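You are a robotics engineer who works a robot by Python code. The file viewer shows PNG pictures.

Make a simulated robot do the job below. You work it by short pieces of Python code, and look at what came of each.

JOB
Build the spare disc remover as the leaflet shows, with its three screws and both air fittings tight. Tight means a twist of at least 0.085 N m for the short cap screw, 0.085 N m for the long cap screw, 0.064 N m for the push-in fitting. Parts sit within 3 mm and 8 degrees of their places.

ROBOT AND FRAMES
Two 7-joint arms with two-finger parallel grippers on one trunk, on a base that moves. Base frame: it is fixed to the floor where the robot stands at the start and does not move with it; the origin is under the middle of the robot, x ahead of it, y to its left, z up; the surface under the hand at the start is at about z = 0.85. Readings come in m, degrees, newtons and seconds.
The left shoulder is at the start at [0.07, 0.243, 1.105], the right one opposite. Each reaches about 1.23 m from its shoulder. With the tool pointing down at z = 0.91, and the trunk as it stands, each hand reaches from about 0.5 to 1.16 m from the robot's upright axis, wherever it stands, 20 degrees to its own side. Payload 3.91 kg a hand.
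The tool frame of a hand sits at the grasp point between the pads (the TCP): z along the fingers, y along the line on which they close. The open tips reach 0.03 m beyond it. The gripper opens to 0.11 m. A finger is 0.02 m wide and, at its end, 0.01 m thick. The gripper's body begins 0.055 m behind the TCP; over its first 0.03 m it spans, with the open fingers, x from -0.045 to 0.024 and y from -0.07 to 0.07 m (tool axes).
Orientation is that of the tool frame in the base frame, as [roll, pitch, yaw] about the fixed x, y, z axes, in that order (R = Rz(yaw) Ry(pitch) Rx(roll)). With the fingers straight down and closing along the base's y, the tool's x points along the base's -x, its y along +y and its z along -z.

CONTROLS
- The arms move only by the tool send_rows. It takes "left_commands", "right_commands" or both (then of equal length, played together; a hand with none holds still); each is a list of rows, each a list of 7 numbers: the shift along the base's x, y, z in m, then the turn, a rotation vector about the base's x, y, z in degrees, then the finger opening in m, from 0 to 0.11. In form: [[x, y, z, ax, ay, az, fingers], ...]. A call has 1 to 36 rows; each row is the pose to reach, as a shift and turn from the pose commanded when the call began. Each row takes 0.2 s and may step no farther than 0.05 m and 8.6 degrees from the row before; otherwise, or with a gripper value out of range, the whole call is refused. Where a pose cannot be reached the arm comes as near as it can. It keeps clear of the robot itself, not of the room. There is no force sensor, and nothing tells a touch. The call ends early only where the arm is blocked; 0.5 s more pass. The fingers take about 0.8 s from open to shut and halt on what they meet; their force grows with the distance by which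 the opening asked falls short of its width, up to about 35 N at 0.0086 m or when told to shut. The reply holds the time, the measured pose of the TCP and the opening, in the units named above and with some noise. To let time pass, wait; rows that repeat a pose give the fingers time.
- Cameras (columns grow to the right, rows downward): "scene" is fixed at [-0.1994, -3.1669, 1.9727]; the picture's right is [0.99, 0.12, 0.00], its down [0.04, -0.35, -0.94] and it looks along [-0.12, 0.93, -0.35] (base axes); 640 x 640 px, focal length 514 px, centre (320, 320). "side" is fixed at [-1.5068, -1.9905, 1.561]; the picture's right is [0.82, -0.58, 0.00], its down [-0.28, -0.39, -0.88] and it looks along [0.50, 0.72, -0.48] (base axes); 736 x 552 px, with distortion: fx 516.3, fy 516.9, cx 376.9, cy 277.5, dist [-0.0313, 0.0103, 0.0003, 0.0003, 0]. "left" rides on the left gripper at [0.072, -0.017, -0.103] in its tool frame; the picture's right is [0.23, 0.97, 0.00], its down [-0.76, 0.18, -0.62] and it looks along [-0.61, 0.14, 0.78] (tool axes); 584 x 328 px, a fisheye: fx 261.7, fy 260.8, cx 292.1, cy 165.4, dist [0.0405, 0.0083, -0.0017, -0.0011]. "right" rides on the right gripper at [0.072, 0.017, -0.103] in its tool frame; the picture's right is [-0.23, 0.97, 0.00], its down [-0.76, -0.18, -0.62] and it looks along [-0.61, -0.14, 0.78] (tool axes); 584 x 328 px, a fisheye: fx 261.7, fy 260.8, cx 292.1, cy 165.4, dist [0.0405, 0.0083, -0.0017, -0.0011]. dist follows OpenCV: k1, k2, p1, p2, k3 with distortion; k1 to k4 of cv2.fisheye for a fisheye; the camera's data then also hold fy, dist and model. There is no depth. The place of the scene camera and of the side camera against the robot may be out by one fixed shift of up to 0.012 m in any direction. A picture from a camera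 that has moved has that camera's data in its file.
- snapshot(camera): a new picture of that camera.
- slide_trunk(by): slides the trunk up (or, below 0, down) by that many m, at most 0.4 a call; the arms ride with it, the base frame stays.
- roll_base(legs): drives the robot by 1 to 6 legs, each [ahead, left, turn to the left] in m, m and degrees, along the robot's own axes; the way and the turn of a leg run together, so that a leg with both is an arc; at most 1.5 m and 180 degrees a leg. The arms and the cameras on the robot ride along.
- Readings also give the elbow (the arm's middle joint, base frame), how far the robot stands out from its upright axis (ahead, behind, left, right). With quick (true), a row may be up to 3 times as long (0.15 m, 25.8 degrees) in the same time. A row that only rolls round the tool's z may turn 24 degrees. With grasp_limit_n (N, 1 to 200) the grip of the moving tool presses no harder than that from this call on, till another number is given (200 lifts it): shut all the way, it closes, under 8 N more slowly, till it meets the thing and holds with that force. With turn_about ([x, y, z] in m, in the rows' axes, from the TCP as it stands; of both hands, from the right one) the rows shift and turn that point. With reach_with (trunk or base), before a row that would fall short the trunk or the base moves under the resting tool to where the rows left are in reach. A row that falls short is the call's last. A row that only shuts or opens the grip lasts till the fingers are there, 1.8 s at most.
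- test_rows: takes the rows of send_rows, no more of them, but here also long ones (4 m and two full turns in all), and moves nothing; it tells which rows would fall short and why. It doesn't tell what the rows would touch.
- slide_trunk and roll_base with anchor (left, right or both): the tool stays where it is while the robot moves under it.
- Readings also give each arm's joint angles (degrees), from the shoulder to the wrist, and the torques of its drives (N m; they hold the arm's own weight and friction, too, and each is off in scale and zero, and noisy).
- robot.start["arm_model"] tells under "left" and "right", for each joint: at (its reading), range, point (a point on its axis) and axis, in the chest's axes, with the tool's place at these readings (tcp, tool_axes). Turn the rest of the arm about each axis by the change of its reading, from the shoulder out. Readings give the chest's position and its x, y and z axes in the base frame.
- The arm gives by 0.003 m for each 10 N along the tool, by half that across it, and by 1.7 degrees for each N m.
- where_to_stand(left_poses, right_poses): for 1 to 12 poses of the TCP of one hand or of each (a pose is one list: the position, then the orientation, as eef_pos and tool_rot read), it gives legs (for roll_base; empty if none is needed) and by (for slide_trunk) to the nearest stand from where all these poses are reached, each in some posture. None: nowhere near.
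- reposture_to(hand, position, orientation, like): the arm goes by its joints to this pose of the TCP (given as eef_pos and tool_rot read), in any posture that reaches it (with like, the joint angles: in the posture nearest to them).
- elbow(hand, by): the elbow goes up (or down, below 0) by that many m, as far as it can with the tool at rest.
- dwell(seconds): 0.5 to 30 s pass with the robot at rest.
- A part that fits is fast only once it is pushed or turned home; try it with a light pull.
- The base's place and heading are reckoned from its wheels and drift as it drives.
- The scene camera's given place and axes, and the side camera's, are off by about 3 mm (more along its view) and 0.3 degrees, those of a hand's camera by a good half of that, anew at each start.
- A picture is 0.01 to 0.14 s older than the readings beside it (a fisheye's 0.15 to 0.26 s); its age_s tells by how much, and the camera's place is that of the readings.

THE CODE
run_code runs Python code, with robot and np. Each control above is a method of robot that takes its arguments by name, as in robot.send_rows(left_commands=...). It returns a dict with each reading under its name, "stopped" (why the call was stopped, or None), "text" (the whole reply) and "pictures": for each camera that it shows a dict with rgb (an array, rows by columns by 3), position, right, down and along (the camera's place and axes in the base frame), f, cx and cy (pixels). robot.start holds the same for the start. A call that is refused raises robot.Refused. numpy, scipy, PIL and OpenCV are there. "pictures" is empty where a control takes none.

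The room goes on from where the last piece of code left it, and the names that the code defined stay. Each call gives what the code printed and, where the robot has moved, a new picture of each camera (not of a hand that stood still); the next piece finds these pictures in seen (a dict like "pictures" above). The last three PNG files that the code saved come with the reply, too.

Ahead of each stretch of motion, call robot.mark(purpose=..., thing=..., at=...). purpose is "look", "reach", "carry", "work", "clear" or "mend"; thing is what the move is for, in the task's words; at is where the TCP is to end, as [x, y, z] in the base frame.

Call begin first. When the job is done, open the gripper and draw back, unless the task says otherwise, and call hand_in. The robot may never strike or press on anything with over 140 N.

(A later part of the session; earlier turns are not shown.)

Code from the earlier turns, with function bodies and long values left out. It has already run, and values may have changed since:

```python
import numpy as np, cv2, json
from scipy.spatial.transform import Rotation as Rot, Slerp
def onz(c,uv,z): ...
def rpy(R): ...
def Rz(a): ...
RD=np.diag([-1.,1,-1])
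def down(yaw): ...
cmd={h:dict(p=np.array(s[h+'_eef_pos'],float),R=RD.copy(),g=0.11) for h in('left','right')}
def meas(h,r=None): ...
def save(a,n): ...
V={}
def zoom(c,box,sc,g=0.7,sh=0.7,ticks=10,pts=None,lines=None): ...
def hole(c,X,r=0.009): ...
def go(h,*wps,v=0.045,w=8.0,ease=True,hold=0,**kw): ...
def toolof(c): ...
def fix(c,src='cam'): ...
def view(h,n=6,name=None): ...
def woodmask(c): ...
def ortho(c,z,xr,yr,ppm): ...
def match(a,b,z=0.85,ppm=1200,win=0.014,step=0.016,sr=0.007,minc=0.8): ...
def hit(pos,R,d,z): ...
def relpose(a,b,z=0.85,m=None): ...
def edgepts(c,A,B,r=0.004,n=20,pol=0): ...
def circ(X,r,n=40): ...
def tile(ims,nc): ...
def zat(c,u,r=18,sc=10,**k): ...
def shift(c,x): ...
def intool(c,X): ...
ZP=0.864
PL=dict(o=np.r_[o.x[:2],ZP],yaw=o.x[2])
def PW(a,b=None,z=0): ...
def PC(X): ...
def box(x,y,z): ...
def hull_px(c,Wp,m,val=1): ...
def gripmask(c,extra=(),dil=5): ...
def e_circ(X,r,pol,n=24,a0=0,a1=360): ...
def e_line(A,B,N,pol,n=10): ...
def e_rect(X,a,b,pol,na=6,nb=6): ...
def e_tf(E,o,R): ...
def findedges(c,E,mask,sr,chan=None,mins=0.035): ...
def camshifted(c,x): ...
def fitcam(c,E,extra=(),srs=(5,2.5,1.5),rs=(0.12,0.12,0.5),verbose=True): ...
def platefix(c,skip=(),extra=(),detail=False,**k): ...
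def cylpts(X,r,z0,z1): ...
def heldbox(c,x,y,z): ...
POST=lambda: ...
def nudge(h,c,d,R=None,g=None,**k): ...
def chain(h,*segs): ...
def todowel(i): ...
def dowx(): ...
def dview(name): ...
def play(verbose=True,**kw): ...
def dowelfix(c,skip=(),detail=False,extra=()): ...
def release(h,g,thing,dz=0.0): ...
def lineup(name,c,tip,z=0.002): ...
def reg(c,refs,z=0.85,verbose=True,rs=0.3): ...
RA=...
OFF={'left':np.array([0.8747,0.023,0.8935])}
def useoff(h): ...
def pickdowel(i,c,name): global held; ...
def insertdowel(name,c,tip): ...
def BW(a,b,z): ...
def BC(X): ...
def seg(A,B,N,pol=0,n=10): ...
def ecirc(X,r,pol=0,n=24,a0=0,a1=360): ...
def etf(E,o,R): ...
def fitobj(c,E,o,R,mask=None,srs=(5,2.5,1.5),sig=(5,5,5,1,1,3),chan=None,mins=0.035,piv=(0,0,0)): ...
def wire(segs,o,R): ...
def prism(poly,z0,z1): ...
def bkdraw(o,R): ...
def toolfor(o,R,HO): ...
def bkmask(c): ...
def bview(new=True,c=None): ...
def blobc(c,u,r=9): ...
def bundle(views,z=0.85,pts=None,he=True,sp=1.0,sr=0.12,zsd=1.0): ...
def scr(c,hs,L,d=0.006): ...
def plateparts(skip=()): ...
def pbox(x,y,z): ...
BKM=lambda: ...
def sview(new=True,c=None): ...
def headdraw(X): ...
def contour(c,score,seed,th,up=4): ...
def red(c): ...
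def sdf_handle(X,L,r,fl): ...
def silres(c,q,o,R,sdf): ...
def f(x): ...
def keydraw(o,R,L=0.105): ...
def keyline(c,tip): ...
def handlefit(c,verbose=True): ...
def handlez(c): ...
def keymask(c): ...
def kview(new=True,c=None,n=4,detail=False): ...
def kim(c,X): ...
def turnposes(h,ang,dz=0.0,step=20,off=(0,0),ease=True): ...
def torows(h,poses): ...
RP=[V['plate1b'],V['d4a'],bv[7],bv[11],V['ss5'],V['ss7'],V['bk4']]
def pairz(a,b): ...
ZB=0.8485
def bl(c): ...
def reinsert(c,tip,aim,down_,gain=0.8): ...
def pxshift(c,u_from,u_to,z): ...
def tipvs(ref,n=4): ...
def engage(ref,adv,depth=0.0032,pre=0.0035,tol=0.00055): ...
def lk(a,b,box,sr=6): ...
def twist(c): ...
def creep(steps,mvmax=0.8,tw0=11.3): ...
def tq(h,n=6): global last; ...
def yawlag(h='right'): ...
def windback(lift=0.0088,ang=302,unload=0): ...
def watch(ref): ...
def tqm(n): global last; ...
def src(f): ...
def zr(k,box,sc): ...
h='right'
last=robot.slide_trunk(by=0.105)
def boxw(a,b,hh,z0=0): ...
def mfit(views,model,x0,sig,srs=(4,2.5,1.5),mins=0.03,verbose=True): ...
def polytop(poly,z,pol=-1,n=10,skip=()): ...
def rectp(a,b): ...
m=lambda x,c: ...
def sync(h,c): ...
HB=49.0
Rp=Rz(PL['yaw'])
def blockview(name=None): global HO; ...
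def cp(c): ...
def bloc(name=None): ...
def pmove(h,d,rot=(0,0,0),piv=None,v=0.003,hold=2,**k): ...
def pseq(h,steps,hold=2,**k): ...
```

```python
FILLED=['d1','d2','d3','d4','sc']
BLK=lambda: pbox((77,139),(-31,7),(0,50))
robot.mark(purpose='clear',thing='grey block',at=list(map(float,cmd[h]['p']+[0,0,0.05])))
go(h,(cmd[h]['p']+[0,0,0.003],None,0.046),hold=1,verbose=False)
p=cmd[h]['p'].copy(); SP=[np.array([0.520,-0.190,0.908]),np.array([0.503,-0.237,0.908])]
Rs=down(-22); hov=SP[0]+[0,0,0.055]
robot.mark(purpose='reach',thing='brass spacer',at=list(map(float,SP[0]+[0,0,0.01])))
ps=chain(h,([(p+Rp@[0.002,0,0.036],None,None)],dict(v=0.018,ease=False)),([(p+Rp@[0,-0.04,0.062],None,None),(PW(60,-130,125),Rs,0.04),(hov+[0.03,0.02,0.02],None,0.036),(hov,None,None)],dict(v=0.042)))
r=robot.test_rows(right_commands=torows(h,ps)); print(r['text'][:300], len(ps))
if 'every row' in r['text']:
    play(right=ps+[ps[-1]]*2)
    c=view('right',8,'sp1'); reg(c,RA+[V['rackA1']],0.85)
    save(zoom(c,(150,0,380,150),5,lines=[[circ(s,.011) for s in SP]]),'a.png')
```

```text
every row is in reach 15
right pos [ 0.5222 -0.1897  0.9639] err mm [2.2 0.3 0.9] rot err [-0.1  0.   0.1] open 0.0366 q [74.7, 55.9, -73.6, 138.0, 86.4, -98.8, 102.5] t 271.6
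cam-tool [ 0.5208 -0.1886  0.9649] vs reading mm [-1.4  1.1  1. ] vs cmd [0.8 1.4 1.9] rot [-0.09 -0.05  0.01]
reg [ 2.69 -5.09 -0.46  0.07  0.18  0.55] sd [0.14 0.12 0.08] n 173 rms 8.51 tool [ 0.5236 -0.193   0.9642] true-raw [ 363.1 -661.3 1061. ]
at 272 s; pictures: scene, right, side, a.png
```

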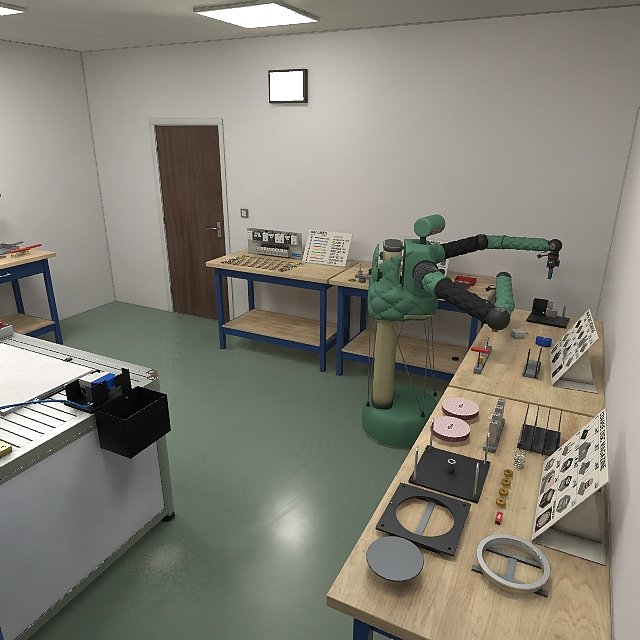

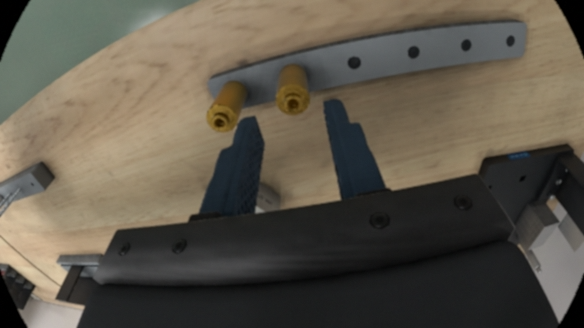

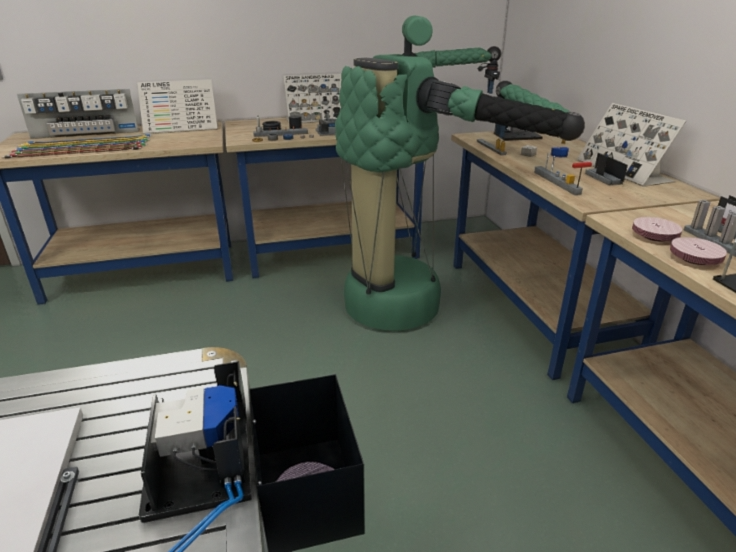

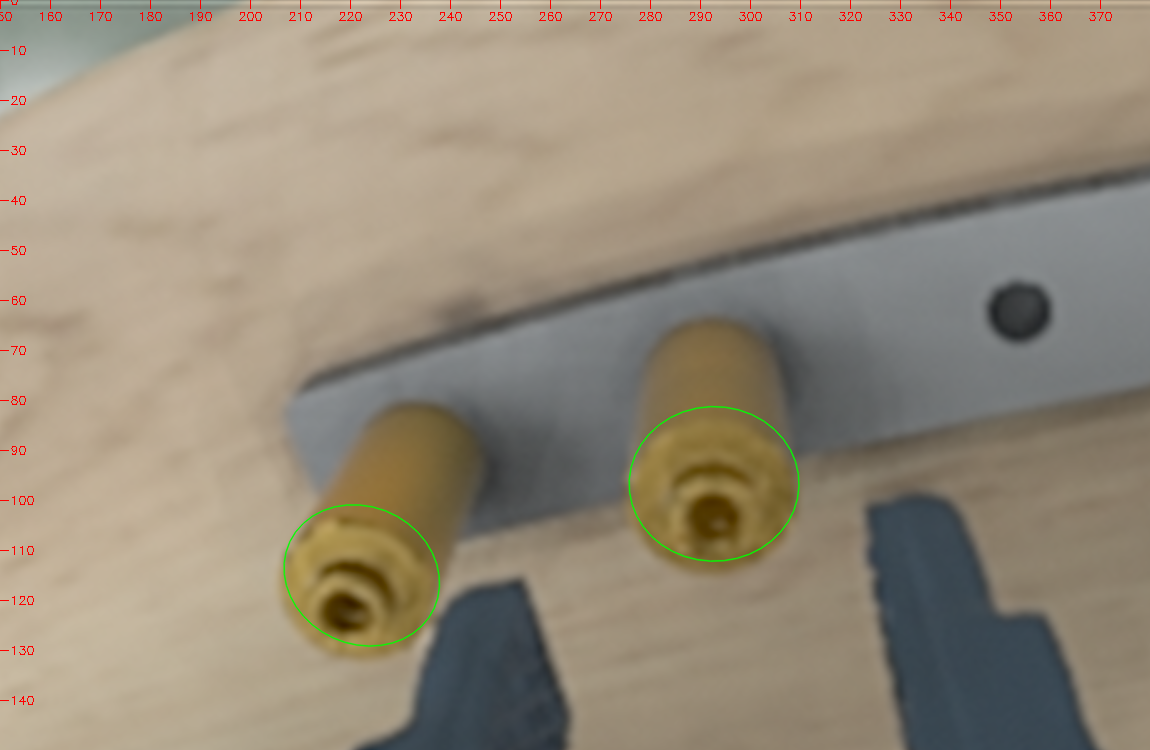

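```python
c=fix(V['sp1'])
def cylsil(c,o,R,r,z0,z1,pol=-1,n=10,top=True,bot=True,sides=True,na=14,zs=None):
    """silhouette edges of a cylinder along R's z from z0 to z1 (mm) about o"""
    q=(c['position']-o)@R; a=np.degrees(np.arctan2(q[1],q[0])); b=np.degrees(np.arccos(min(1,r*1e-3/np.hypot(*q[:2])))); E=[]
    if sides:
        za,zb=zs or (z0,z1)
        for s_ in(-1,1):
            N=np.array([np.cos(np.radians(a+s_*b)),np.sin(np.radians(a+s_*b)),0]); E.append(seg(N*r+[0,0,za],N*r+[0,0,zb],N,pol,n))
    if top: E.append(ecirc((0,0,z1),r,pol,na,a+b+8,a+360-b))
    if bot: E.append(ecirc((0,0,z0),r,pol,na,a-b+8,a+b))
    return etf(np.vstack(E),o,R)
YEL=(2.0,0,-2.0)
def m(x,c): return np.vstack([cylsil(c,np.array([x[2*i],x[2*i+1],863.5])*1e-3,np.eye(3),x[4],0,x[5]) for i in(0,1)])
x0=[*onz(c,(292.5,98),0.908)[0,:2]*1e3,*onz(c,(221.5,117),0.908)[0,:2]*1e3,11,44.5]
x=mfit([(c,None,YEL)],m,x0,[5,5,5,5,1,5])
SP=[np.array([x[2*i],x[2*i+1],863.5+x[5]])*1e-3 for i in(0,1)]; print(SP)
Lw=[[circ(s,x[4]*1e-3) for s in SP]+[circ(s-[0,0,x[5]*1e-3],x[4]*1e-3) for s in SP],[circ(s+[0,0,0.008],.0058) for s in SP]]
save(zoom(c,(195,55,320,140),9,lines=Lw),'a.png')
for u in [(353.8,62.2),(413.5,51.5),(465.5,45.5),(510,41.5)]: print(hole(c,onz(c,u,0.8635)[0]))
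```

```text
mfit [ 518.41 -186.64  500.94 -234.04   10.52   46.84] 
  sd [0.11 0.09 0.1  0.14 0.06 0.34] n [90] med 0.17 out 5
[array([ 0.5184, -0.1866,  0.9103]), array([ 0.5009, -0.234 ,  0.9103])]
(array([ 0.5357, -0.1393,  0.8635]), np.float64(0.010642117153282647))
(array([ 0.5532, -0.0918,  0.8635]), np.float64(0.010594753336621479))
(array([ 0.5707, -0.0444,  0.8635]), np.float64(0.010580322337864547))
(array([0.5881, 0.003 , 0.8635]), np.float64(0.01057791525733337))
at 272 s; pictures: a.png
```

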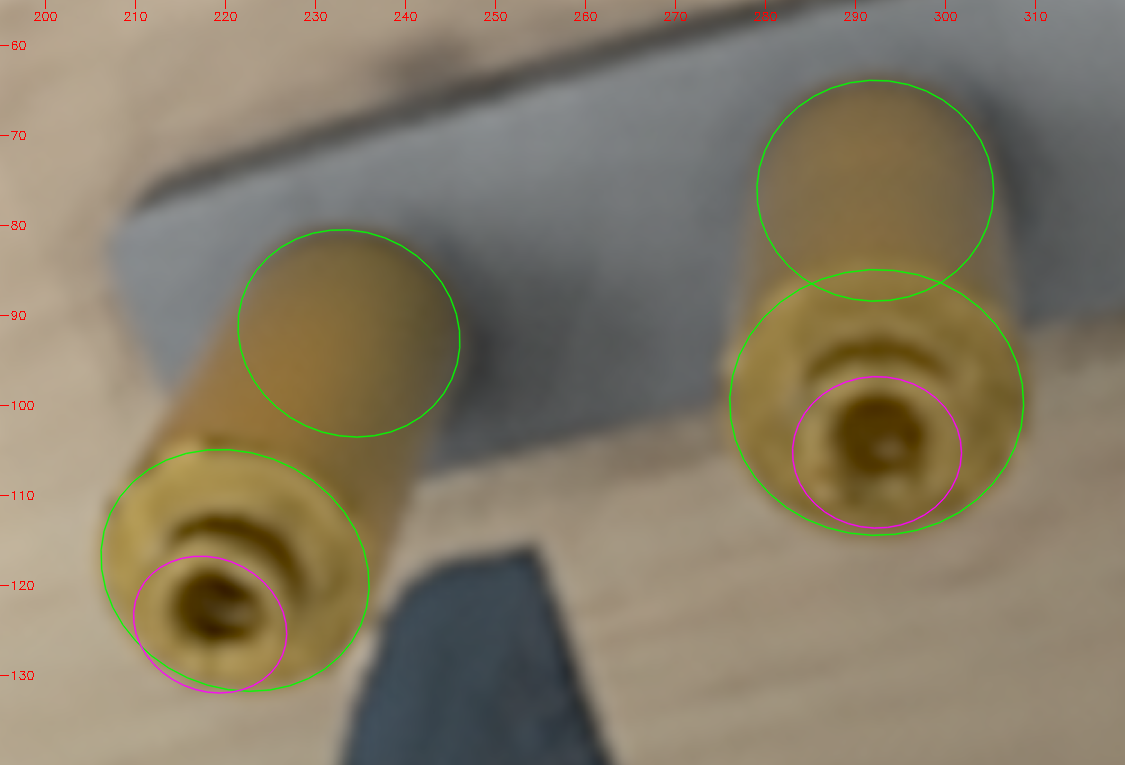

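```python
sync(h,c); SP=[s+Rz(-22)@[-0.0004,0,0] for s in SP]
g=SP[0]+[0,0,0.0105]
ps=chain(h,([(g+[0,0,0.026],None,0.034)],dict(v=0.012,ease=False)),([(g,None,0.033)],dict(v=0.013,ease=False)))
play(right=ps+[ps[-1]]*2)
c=view('right',4,'sp2'); reg(c,[V['sp1']],0.85); print('off in tool',intool(c,g)*1e3)
if np.hypot(*intool(c,g)[:2])<0.0025:
    d=(g-c['p']); d[2]=0
    go(h,(cmd[h]['p']+d*0.8,None,0.03),ease=False,verbose=False) if np.linalg.norm(d)>0.0012 else None
    go(h,(None,None,0.005),hold=1,grasp_limit_n=200)
    c=view('right',6,'sp3'); reg(c,[V['sp1'],V['sp2']],0.85)
    save(zoom(c,(200,50,350,190),7,lines=Lw),'a.png')
```

```text
right pos [ 0.5198 -0.1898  0.9178] err mm [ 1.8 -3.3 -3. ] rot err [-0.1  0.1  0.1] open 0.0342 q [70.9, 56.1, -75.9, 137.9, 81.0, -96.5, 101.9] t 273.1
cam-tool [ 0.5196 -0.1881  0.9179] vs reading mm [-0.2  1.7  0.1] vs cmd [ 1.5 -1.6 -2.9] rot [-0.07  0.14  0.17]
reg [-1.09  1.65  1.61 -0.03 -0.02 -0.15] sd [0.16 0.09 0.09] n 70 rms 0.71 tool [ 0.5184 -0.1866  0.9196] true-raw [ 360.6 -657.  1060.4]
off in tool [ 0.3899  0.0046 -1.281 ]
right pos [ 0.5183 -0.1889  0.9196] err mm [ 0.3 -2.4 -1.2] rot err [0.  0.3 0. ] open 0.021 q [70.9, 56.1, -75.8, 137.9, 81.2, -96.5, 101.8] t 273.9
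cam-tool [ 0.5182 -0.1886  0.9181] vs reading mm [-0.1  0.3 -1.5] vs cmd [ 0.2 -2.1 -2.7] rot [-0.06  0.1   0.04]
reg [ 0.11  2.32  1.47 -0.    0.04 -0.02] sd [0.08 0.05 0.05] n 140 rms 0.72 tool [ 0.5183 -0.1863  0.9196] true-raw [ 360.5 -656.7 1060.4]
at 274 s; pictures: scene, right, side, a.png
```

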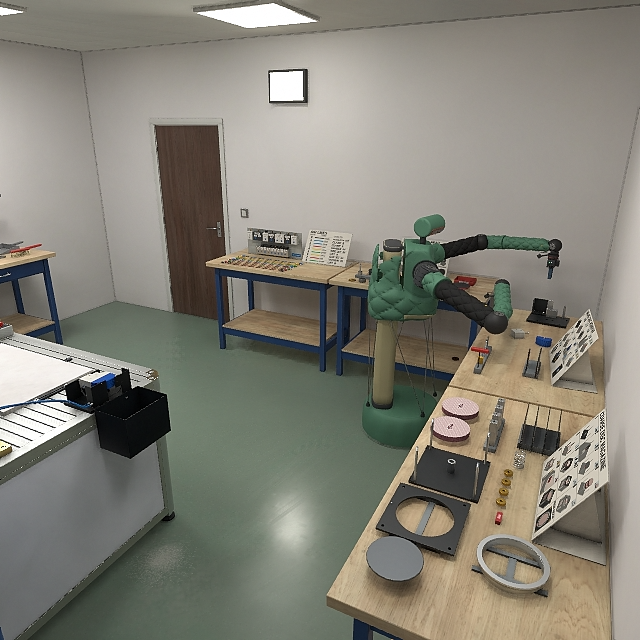

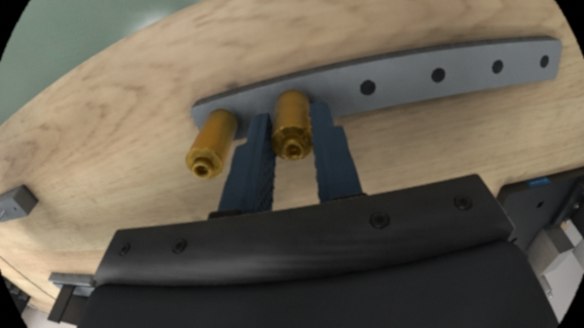

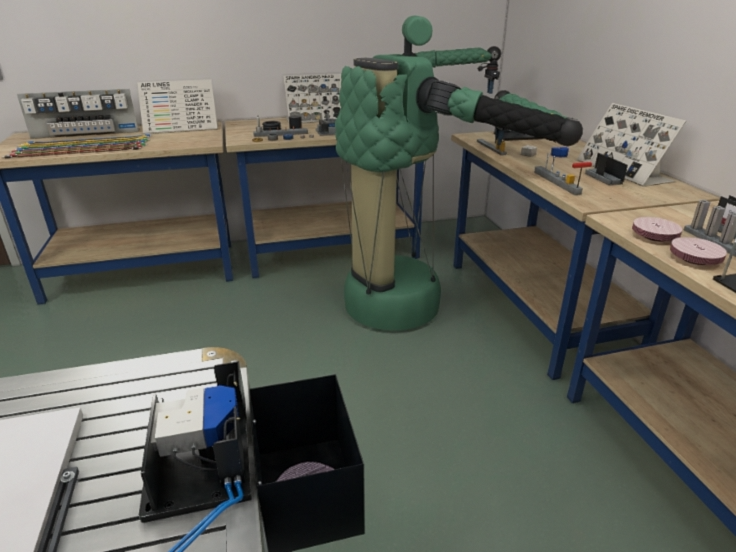

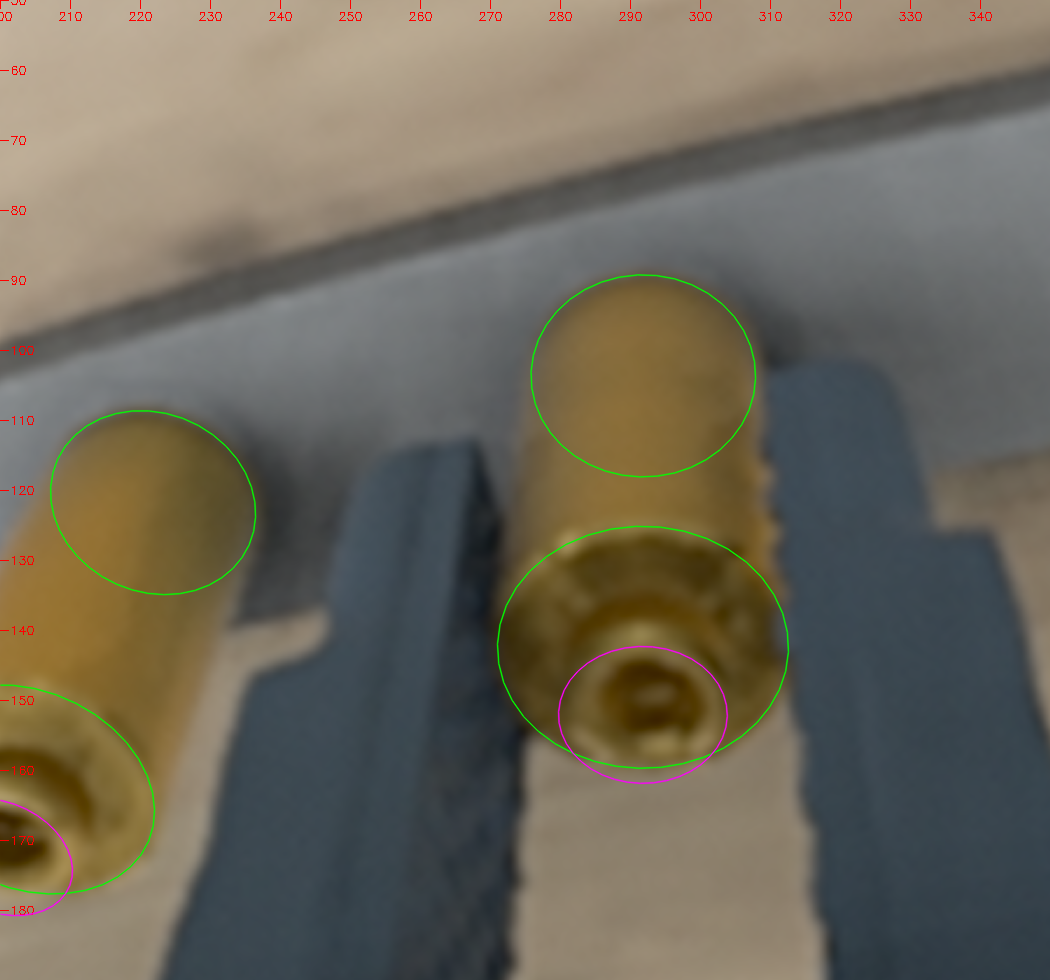

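```python
def m(x,c): return np.vstack([cylsil(c,np.array([x[2*i],x[2*i+1],x[6]])*1e-3,np.eye(3),x[4],0,x[5]) for i in(0,1)])
xs=mfit([(V['sp1'],None,YEL),(V['sp2'],None,YEL)],m,[*x,863.5],[5,5,5,5,1,5,3])
SPL=xs[5]; SPR=xs[4]
def spfit(c,o,R,sig=(1.5,.4,1.,.3,.6,.01)):
    mk=gripmask(c,dil=1)
    return fitobj(c,cylsil(dict(position=(c['position']-o)@R),np.zeros(3),np.eye(3),SPR,0,SPL),o,R,mask=mk,chan=YEL,srs=(3,2,1.5),sig=sig,piv=(0,0,SPL-10))
c=V['sp3']; o,R_=spfit(c,np.array([xs[0],xs[1],xs[6]])*1e-3,Rz(-22),sig=(1,1,.1,.3,.3,.01))
HO=(intool(c,o),c['M'].T@R_); print(HO[0]*1e3,rpy(HO[1]))
```

```text
mfit [ 518.38 -186.51  500.97 -233.88   10.53   46.7   863.88] 
  sd [0.19 0.14 0.14 0.27 0.05 0.27 0.56] n [89, 72] med 0.19 out 12
obj [ 0.    0.17  0.   -0.05 -0.08  0.  ] sd [0.13 0.13 0.1  0.23 0.21 0.01] n 28 / 48 med 0.19 out 1
[-0.3295  0.0995 55.6831] [-179.9394    0.1828 -179.9764]
at 274 s; pictures: none, as the robot has not moved
```

```python
def sploc(name=None,extra=()):
    c=view(h,6,name); o,R_=c['p']+c['M']@HO[0],c['M']@HO[1]
    platefix(c,skip=FILLED,extra=BKM()+[POST(),BLK()]+dowx()+[cylpts(o,.012,o[2]-0.008,o[2]+0.054)]+list(extra),detail=True)
    o,R_=spfit(c,c['p']+c['M']@HO[0],c['M']@HO[1]); b=intool(c,o); d=cp(c); reg(d,RP[:4]+[V['bl5r']],ZB,verbose=False)
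    a1=PC(o); a2=PC(d['p']+d['M']@b); print('edges',np.round(a1,2),'grain',np.round(a2,2),'tilt',np.round(rpy(Rp.T@R_),2),'in tool',np.round(b*1e3,2)); c['o']=o; c['Ro']=R_
    return c,(a1+a2)/2
V['bl5r']=V['bl7']
def spcarry(n):
    useoff(h); p=cmd[h]['p'].copy()
    tp,tR=toolfor(PW(n,17),Rp,HO)
    robot.mark(purpose='carry',thing='brass spacer',at=list(map(float,toolfor(PW(n,0),Rp,HO)[0])))
    ps=chain(h,([(p+[0,0,0.016],None,None)],dict(v=0.008,ease=False)),([(p+[0.01,0.003,0.055],None,None),(tp+Rp@[-0.09,-0.02,0.075],tR,None),(tp+Rp@[-0.005,0,0.06 if n=='s1' else 0.03],None,None)],dict(v=0.04)),([(tp,None,None)],dict(v=0.016,ease=False)))
    play(right=ps+[ps[-1]]*2)
OFF['right']=np.array([0.3605,-0.6583,1.0598])
spcarry('s2'); c,b=sploc('sp4')
save(zoom(c,(200,40,380,190),6,lines=[[circ(c['o']+[0,0,z*1e-3],SPR*1e-3) for z in(0,SPL)],[circ(PW(n),.006) for n in('s1','s2')]]),'a.png')
```

```text
right pos [ 0.8784 -0.0532  0.9375] err mm [-1.2  1.   0.8] rot err [-0.3  0.   0.4] open 0.021 q [80.1, 26.5, -77.8, 85.0, 80.0, -96.6, 81.4] t 278.8
cam-tool [ 0.879  -0.0539  0.9382] vs reading mm [ 0.6 -0.7  0.7] vs cmd [-0.5  0.3  1.5] rot [-0.12 -0.12  0.26]
fit [-0.32  0.11 -3.46  0.05  0.06  0.16] sd [0.43 0.43 0.38 0.15 0.12 0.14] n 58 med 0.2 out 7
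  s1 24 0.24 0.28;  slotA 5 -0.25 0.73;  slotB 4 -0.38 0.69;  L 2 0.83 0.16;  R 16 -0.08 0.12;  F 7 -0.09 0.15;
tool in plate mm [124.81 -80.81  70.64] tilt [-0.1   0.1   0.45]
obj [-0.12 -0.03  0.83 -0.19  0.59  0.  ] sd [0.43 0.16 0.61 0.23 0.39 0.01] n 27 / 48 med 0.18 out 0
edges [124.55 -80.96  15.79] grain [124.45 -80.93  16.32] tilt [-0.23  0.5   0.42] in tool [ 0.17 -0.06 54.85]
at 279 s; pictures: scene, right, side, a.png
```

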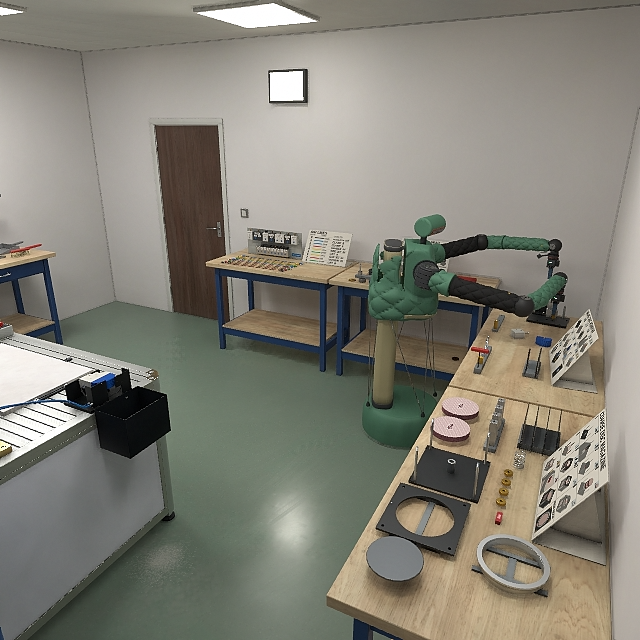

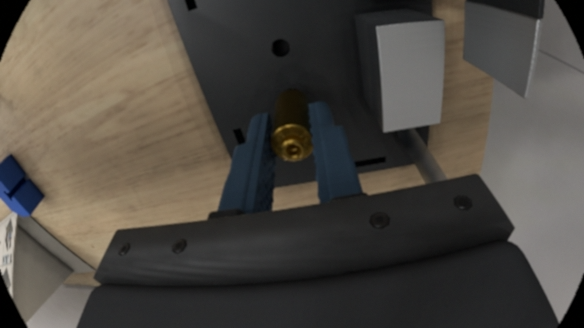

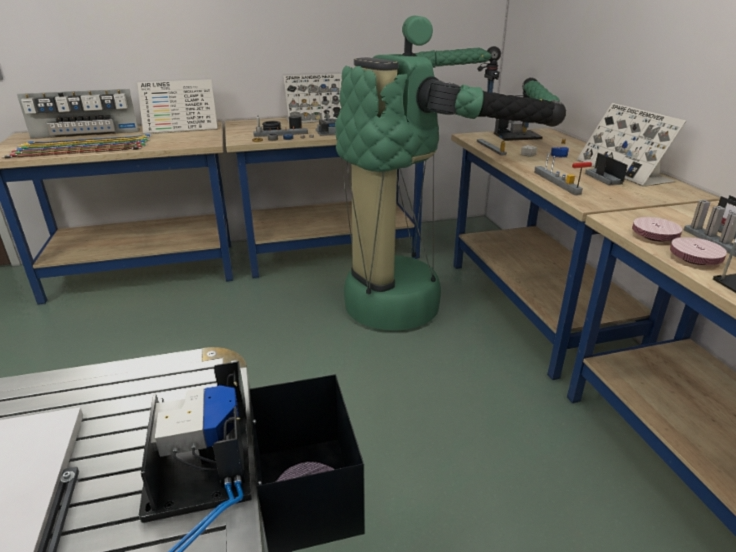

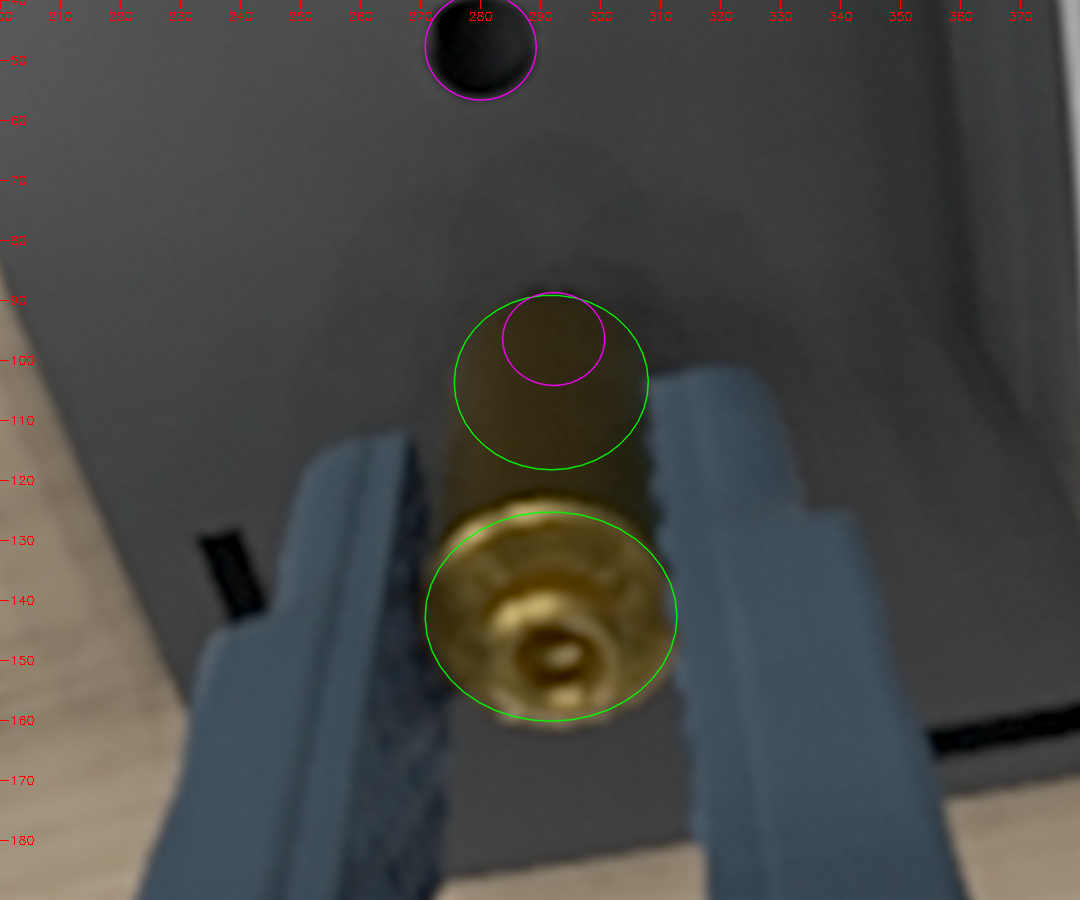

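```python
def sploc(name=None,extra=()):
    c=view(h,6,name); o,R_=c['p']+c['M']@HO[0],c['M']@HO[1]
    platefix(c,skip=FILLED,extra=BKM()+[POST(),BLK()]+dowx()+[cylpts(o,.012,o[2]-0.008,o[2]+0.054)]+list(extra),detail=False)
    o0=c['p']+c['M']@HO[0]
    o,R_=spfit(c,o0,c['M']@HO[1]); b=(intool(c,o)+HO[0])/2; d=cp(c); reg(d,RP[:4]+[V['bl7']],ZB,verbose=False)
    a1=PC(c['p']+c['M']@b); a2=PC(d['p']+d['M']@b); print('edges',np.round(a1,2),'grain',np.round(a2,2),'tilt',np.round(rpy(Rp.T@R_),2),'in tool',np.round(intool(c,o)*1e3,2),'tq',last[h+'_joint torques'][:3]); c['o']=o; c['Ro']=R_
    return c,(a1+a2)/2
pseq(h,[((1.2,0,-2.5),2.5),((1.2,0,-5),2.5)])
c,b=sploc('sp5')
```

```text
right pos [ 0.8812 -0.0556  0.9333] err mm [ 0.5 -0.9  1.6] rot err [-0.3  0.   0.4] open 0.021 q [79.8, 26.5, -77.8, 84.6, 79.7, -96.3, 81.1] t 280.1
cam-tool [ 0.8809 -0.0546  0.9318] vs reading mm [-0.3  1.  -1.5] vs cmd [0.2 0.1 0.2] rot [-0.14 -0.04  0.25]
fit [-0.54 -0.55 -2.13  0.02  0.02  0.13] sd [0.34 0.36 0.33 0.12 0.1  0.15] n 57 med 0.22 out 4
tool in plate mm [126.92 -81.36  65.68] tilt [-0.16  0.11  0.41]
obj [-0.27 -0.02  0.95 -0.21  0.72  0.  ] sd [0.44 0.16 0.62 0.23 0.4  0.01] n 28 / 48 med 0.19 out 2
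edges [126.77 -81.5   10.47] grain [126.57 -81.46  11.43] tilt [-0.31  0.65  0.38] in tool [ 0.41 -0.06 54.73] tq [59.16, -0.58, 16.18]
at 280 s; pictures: scene, right, side
```

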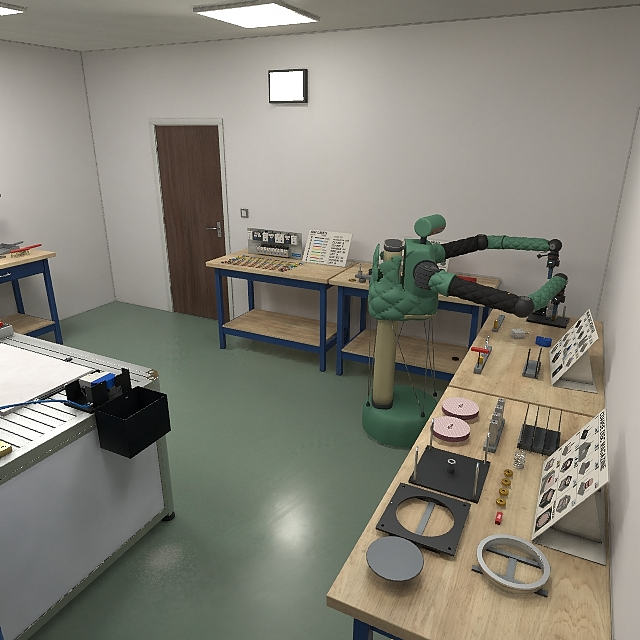

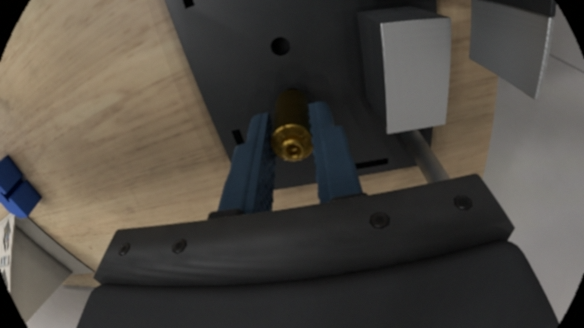

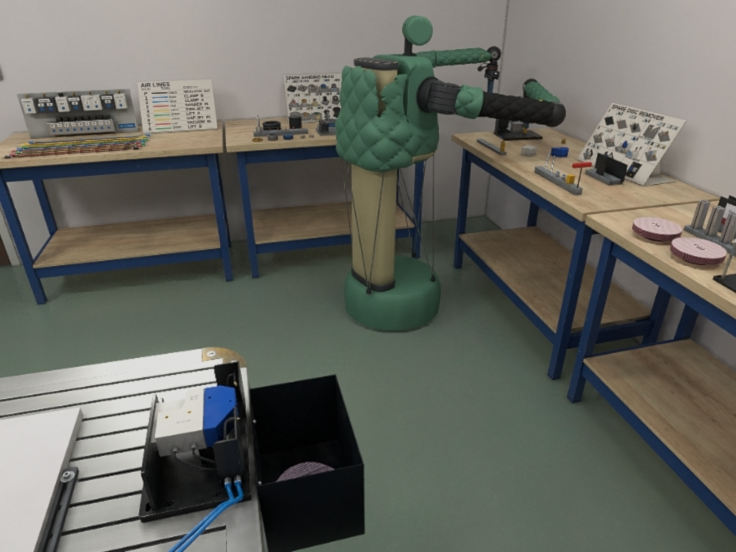

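```python
pseq(h,[((-0.5,0.4,-1.5),1.5),((-0.5,0.4,-9),2)])
c,b=sploc('sp6')
```

```text
right pos [ 0.8799 -0.056   0.9233] err mm [-0.5 -1.9  0.6] rot err [-0.3  0.   0.4] open 0.021 q [79.2, 26.4, -78.0, 84.5, 79.2, -95.9, 81.0] t 281.8
cam-tool [ 0.8812 -0.0539  0.9224] vs reading mm [ 1.3  2.1 -0.9] vs cmd [ 0.9  0.2 -0.3] rot [-0.23 -0.03  0.23]
fit [-1.75 -0.8  -1.91  0.04 -0.01  0.33] sd [0.3  0.34 0.32 0.12 0.09 0.14] n 56 med 0.16 out 3
tool in plate mm [126.09 -81.08  56.47] tilt [-0.21  0.06  0.58]
obj [-0.28 -0.01  0.92 -0.16  0.54  0.  ] sd [0.44 0.16 0.62 0.23 0.4  0.01] n 26 / 48 med 0.15 out 0
edges [126.04 -81.24   1.25] grain [125.72 -81.19   1.29] tilt [-0.31  0.42  0.56] in tool [ 0.3  -0.01 54.77] tq [57.99, 0.23, 19.85]
at 282 s; pictures: scene, right, side
```

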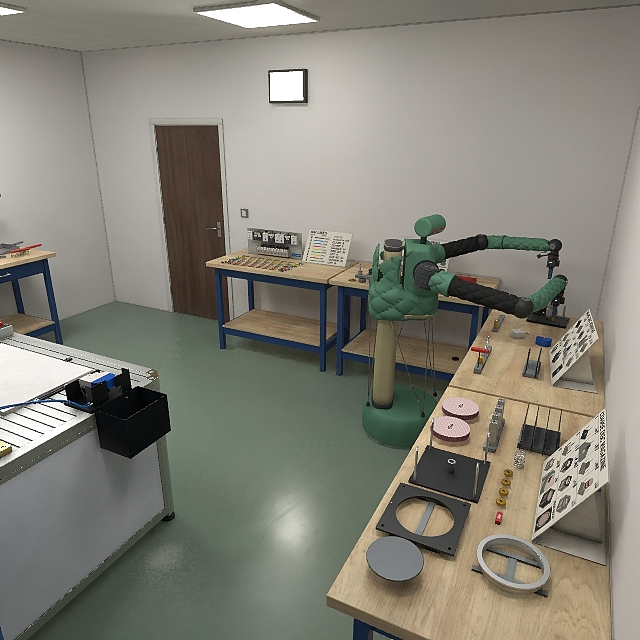

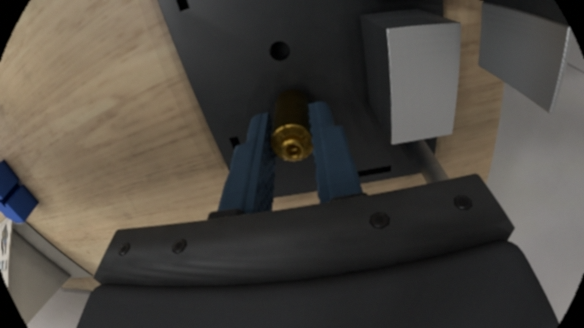

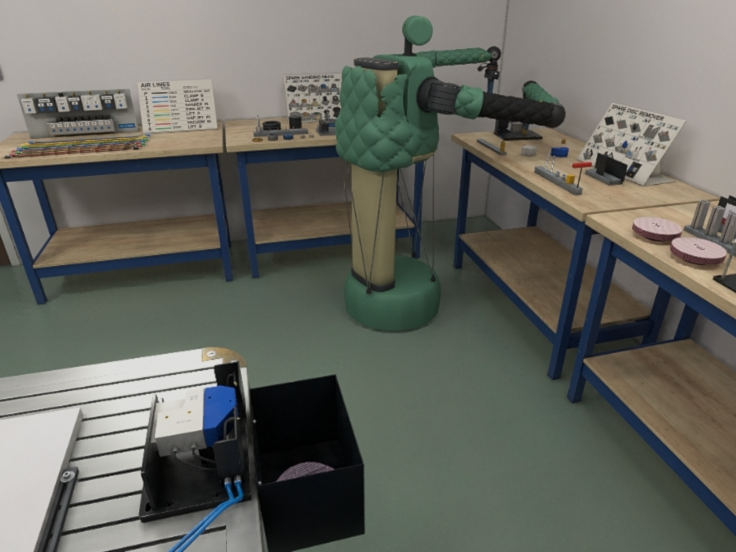

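```python
pseq(h,[((0,0.1,-5.5),2)])
c,b=sploc('sp7')
```

```text
right pos [ 0.8794 -0.0559  0.92  ] err mm [-1.  -1.9  2.8] rot err [-0.2 -0.   0.4] open 0.021 q [79.0, 26.3, -78.0, 84.3, 79.1, -95.7, 80.9] t 282.9
cam-tool [ 0.88   -0.0552  0.9195] vs reading mm [ 0.6  0.7 -0.5] vs cmd [-0.4 -1.1  2.3] rot [-0.09 -0.04  0.17]
fit [-0.04  0.19 -2.18  0.06 -0.03  0.28] sd [0.32 0.39 0.33 0.14 0.09 0.13] n 55 med 0.14 out 6
tool in plate mm [126.6  -81.09  53.3 ] tilt [-0.06  0.11  0.48]
obj [-0.05 -0.11  0.67 -0.27  0.61  0.  ] sd [0.44 0.16 0.62 0.24 0.4  0.01] n 26 / 48 med 0.22 out 1
edges [126.61 -81.19  -2.04] grain [126.33 -81.07  -1.17] tilt [-0.27  0.54  0.45] in tool [ 0.11 -0.18 55.01] tq [53.84, -0.26, 14.97]
at 283 s; pictures: scene, side
```

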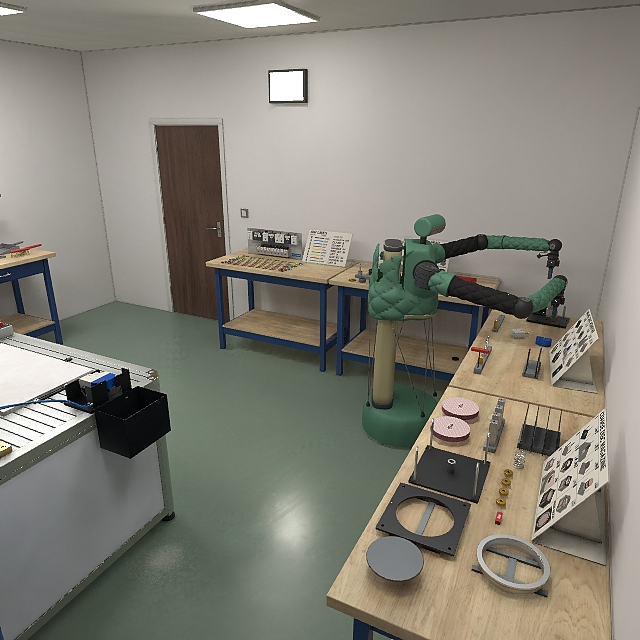

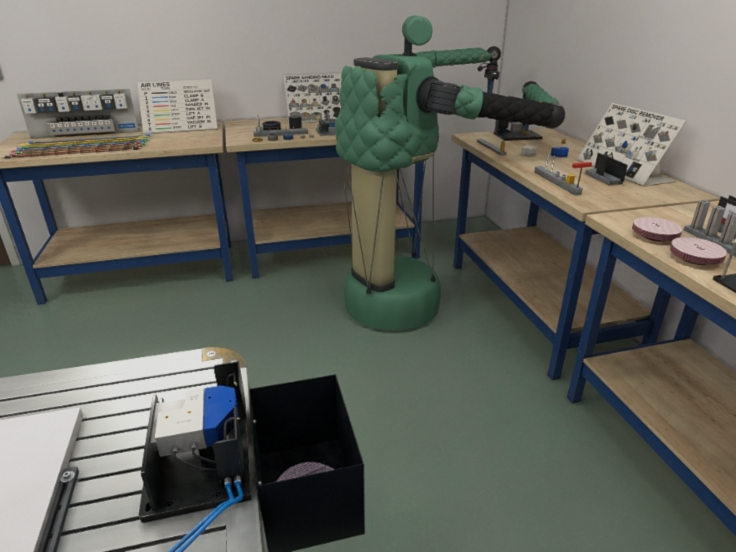

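```python
pseq(h,[((0,0,-2.2),2.2)],hold=1,verbose=False); print(PC(meas(h)[0]),last['right_joint torques'])
FILLED.append('s2')
robot.mark(purpose='clear',thing='brass spacer',at=list(map(float,cmd[h]['p']+[0,0,0.04])))
go(h,(cmd[h]['p']+[0,0,0.004],None,0.034),hold=1,verbose=False)
c=view(h,4,'sp8'); useoff(h)
p=cmd[h]['p'].copy(); g=SP[1]+[0,0,0.0095]+[0,-0.0016,0]
robot.mark(purpose='reach',thing='brass spacer',at=list(map(float,g)))
ps=chain(h,([(p+[0,0,0.034],None,None)],dict(v=0.018,ease=False)),([(p+Rp@[-0.03,-0.01,0.05],None,None),(g+[0.03,0.012,0.05],Rs,None),(g+[0,0,0.032],None,None)],dict(v=0.042)))
play(right=ps+[ps[-1]]*2)
c=view('right',5,'sp9'); reg(c,[V['sp1'],V['sp2']],0.85); print('off in tool',intool(c,SP[1])*1e3)
```

```text
[126.4022 -82.6491  56.    ] [51.11, 0.73, 14.39, 2.28, 0.18, 0.02, -0.13]
cam-tool [ 0.8791 -0.0533  0.9201] vs reading mm [-1.3  0.  -0.3] vs cmd [-1.3  0.7  1.1] rot [-0.14  0.08  0.02]
right pos [ 0.4985 -0.2362  0.952 ] err mm [-2.1 -0.7  0.2] rot err [-0.1 -0.1 -0.1] open 0.0339 q [71.5, 63.0, -72.7, 141.0, 84.8, -96.9, 98.5] t 288.4
cam-tool [ 0.4992 -0.2359  0.95  ] vs reading mm [ 0.7  0.3 -2. ] vs cmd [-1.3 -0.5 -1.9] rot [-0.16 -0.05 -0.21]
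reg [-0.56  0.9   2.54  0.02 -0.03 -0.11] sd [0.1  0.06 0.07] n 174 rms 0.85 tool [ 0.4986 -0.2351  0.9525] true-raw [ 358.6 -657.9 1060.5]
off in tool [-1.2268  1.9448 42.1928]
at 288 s; pictures: scene, right, side
```

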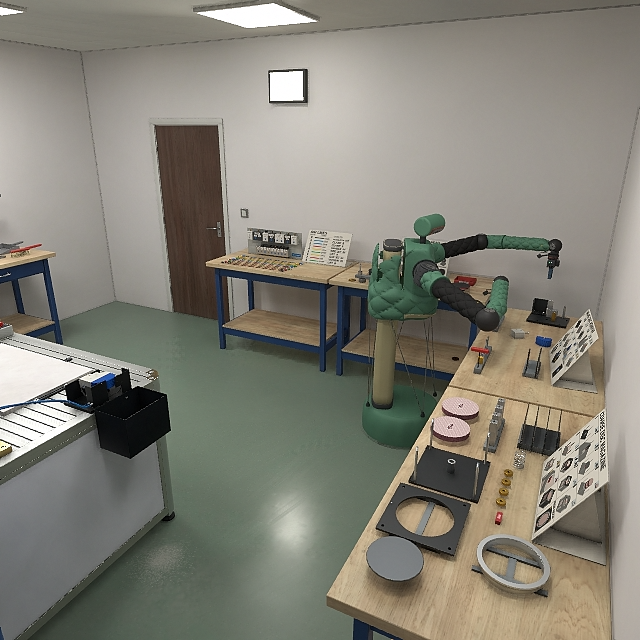

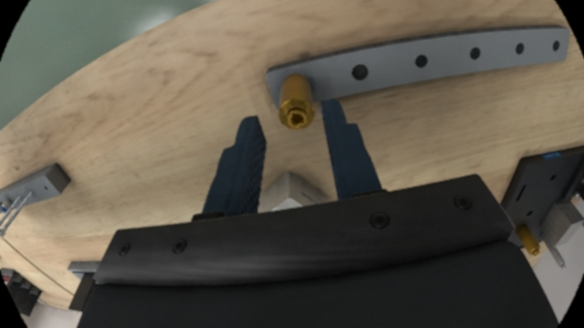

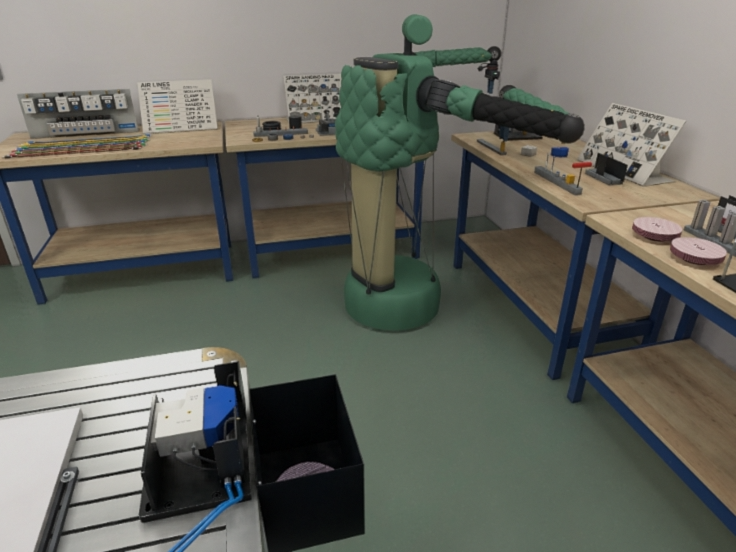

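```python
sync(h,c); g=SP[1]+[0,0,0.0095]
ps=chain(h,([(g+[0,0,0.02],None,0.033),(g,None,0.032)],dict(v=0.012,ease=False)))
play(right=ps+[ps[-1]],verbose=False)
go(h,(None,None,0.005),hold=1,grasp_limit_n=200)
c=view('right',6,'sp10'); reg(c,[V['sp1'],V['sp2'],V['sp3']],0.85)
o,R_=spfit(c,np.array([xs[2],xs[3],xs[6]])*1e-3,Rz(-22),sig=(1,1,.1,.3,.3,.01))
HO=(intool(c,o),c['M'].T@R_); print(HO[0]*1e3,rpy(HO[1]))
save(zoom(c,(240,70,350,180),7,lines=[[circ(o+R_@[0,0,z*1e-3],SPR*1e-3) for z in(0,SPL)]]),'a.png')
```

```text
right pos [ 0.5026 -0.2353  0.9181] err mm [ 2.  -1.4 -1.7] rot err [0.  0.3 0.3] open 0.021 q [69.5, 63.0, -75.4, 140.1, 80.9, -94.6, 97.3] t 290.5
cam-tool [ 0.5032 -0.2339  0.9177] vs reading mm [ 0.6  1.4 -0.4] vs cmd [ 2.7  0.  -2.1] rot [-0.08  0.21  0.31]
reg [-1.18  1.3   0.49 -0.03  0.03 -0.15] sd [0.09 0.05 0.06] n 187 rms 0.66 tool [ 0.5019 -0.2328  0.9182] true-raw [ 359.9 -656.8 1058.9]
obj [-0.09  0.92 -0.01 -0.01 -0.13  0.  ] sd [0.13 0.14 0.1  0.25 0.21 0.01] n 26 / 48 med 0.13 out 2
[ 0.2867 -0.2746 54.3499] [-179.8085    0.3138 -179.8399]
at 291 s; pictures: scene, right, side, a.png
```

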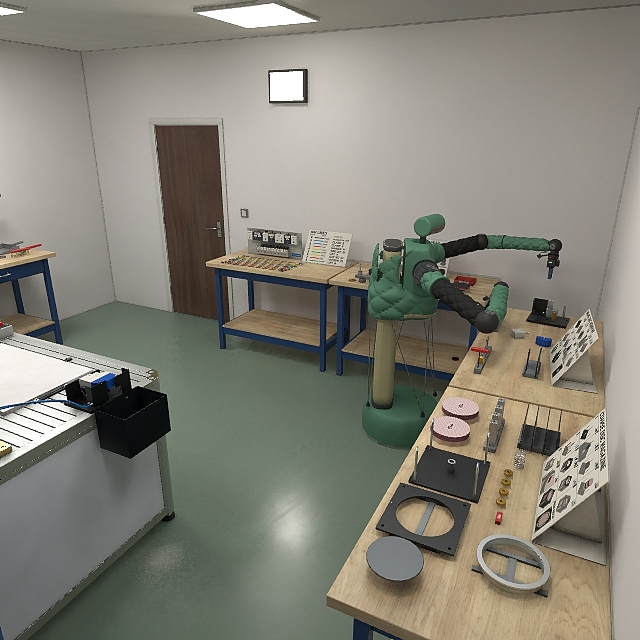

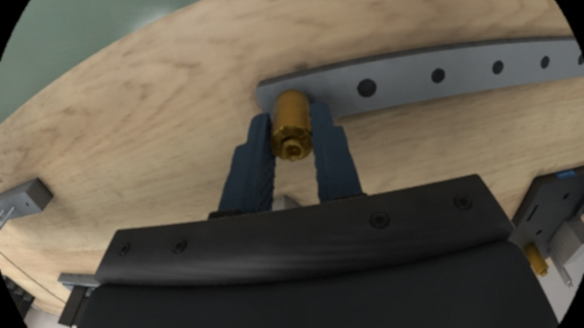

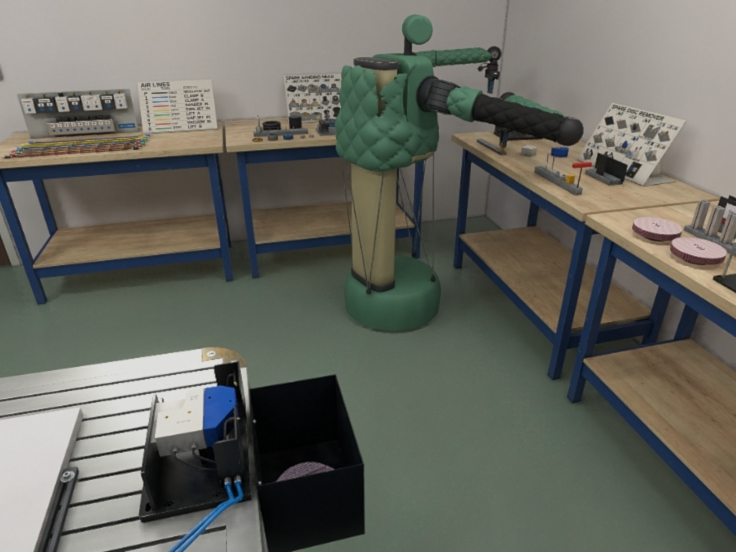

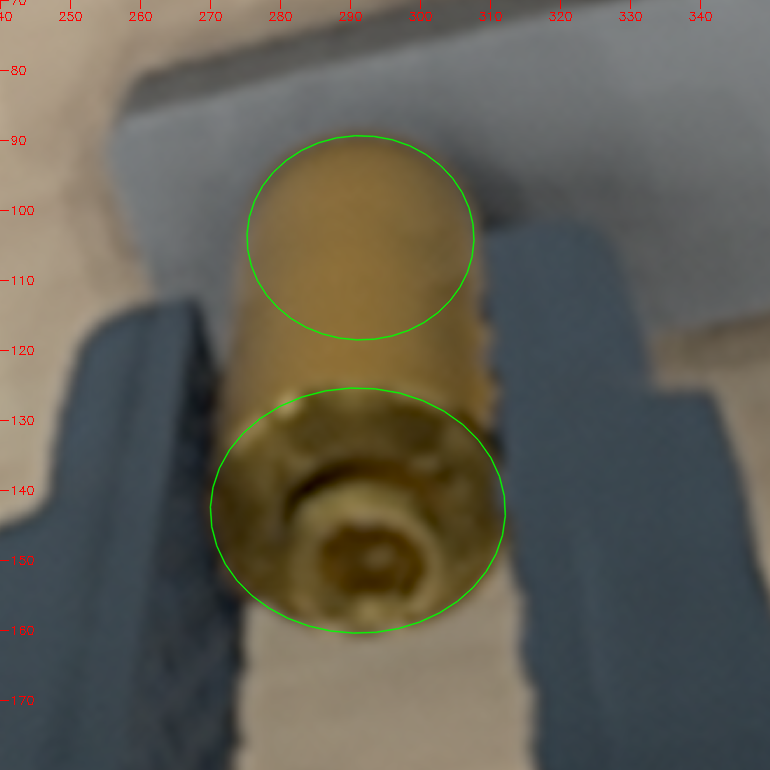

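```python
useoff(h); p=cmd[h]['p'].copy(); n='s1'
HO=(np.array([HO[0][0],0.0,HO[0][2]]),HO[1])
tp,tR=toolfor(PW(90.8,-81,14),Rp,(HO[0],RD.T)); print(rpy(tR))
robot.mark(purpose='carry',thing='brass spacer',at=list(map(float,tp-[0,0,0.014])))
ps=chain(h,([(p+[0,0,0.016],None,None)],dict(v=0.008,ease=False)),([(p+[0.01,0.006,0.055],None,None),(tp+Rp@[-0.09,-0.02,0.06],tR,None),(tp+Rp@[-0.006,0,0.025],None,None)],dict(v=0.04)),([(tp,None,None)],dict(v=0.013,ease=False)))
play(right=ps+[ps[-1]]*2)
SPM=lambda n: cylpts(PW(n),.012,ZP,ZP+0.053)
c,b=sploc('sp11',[SPM('s2')])
save(zoom(c,(200,40,380,190),6,lines=[[circ(c['o']+[0,0,z*1e-3],SPR*1e-3) for z in(0,SPL)],[circ(PW(n),.006) for n in('s1',)],[circ(PW('s2',45),.011)]]),'a.png')
```

```text
[-180.        0.      155.2001]
right pos [ 0.8471 -0.0434  0.9319] err mm [-0.9 -3.8 -0.4] rot err [-0.2  0.1 -0. ] open 0.021 q [78.6, 27.2, -77.4, 89.6, 79.1, -97.0, 85.4] t 295.4
cam-tool [ 0.8472 -0.0407  0.9314] vs reading mm [ 0.1  2.7 -0.5] vs cmd [-0.8 -1.2 -0.9] rot [-0.27  0.09  0.08]
fit [ 0.07 -0.48 -1.7   0.03 -0.01  0.55] sd [0.46 0.44 0.26 0.13 0.12 0.14] n 41 med 0.11 out 6
tool in plate mm [ 91.26 -82.05  65.72] tilt [-0.26 -0.03  0.63]
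obj [-0.35  0.04  1.13 -0.13  0.55  0.  ] sd [0.44 0.16 0.62 0.23 0.4  0.01] n 25 / 48 med 0.17 out 2
edges [ 90.65 -82.33  11.93] grain [ 90.99 -82.4   11.7 ] tilt [-0.2   0.21  0.47] in tool [ 1.   -0.05 53.22] tq [56.78, -0.65, 18.41]
at 295 s; pictures: scene, right, side, a.png
```

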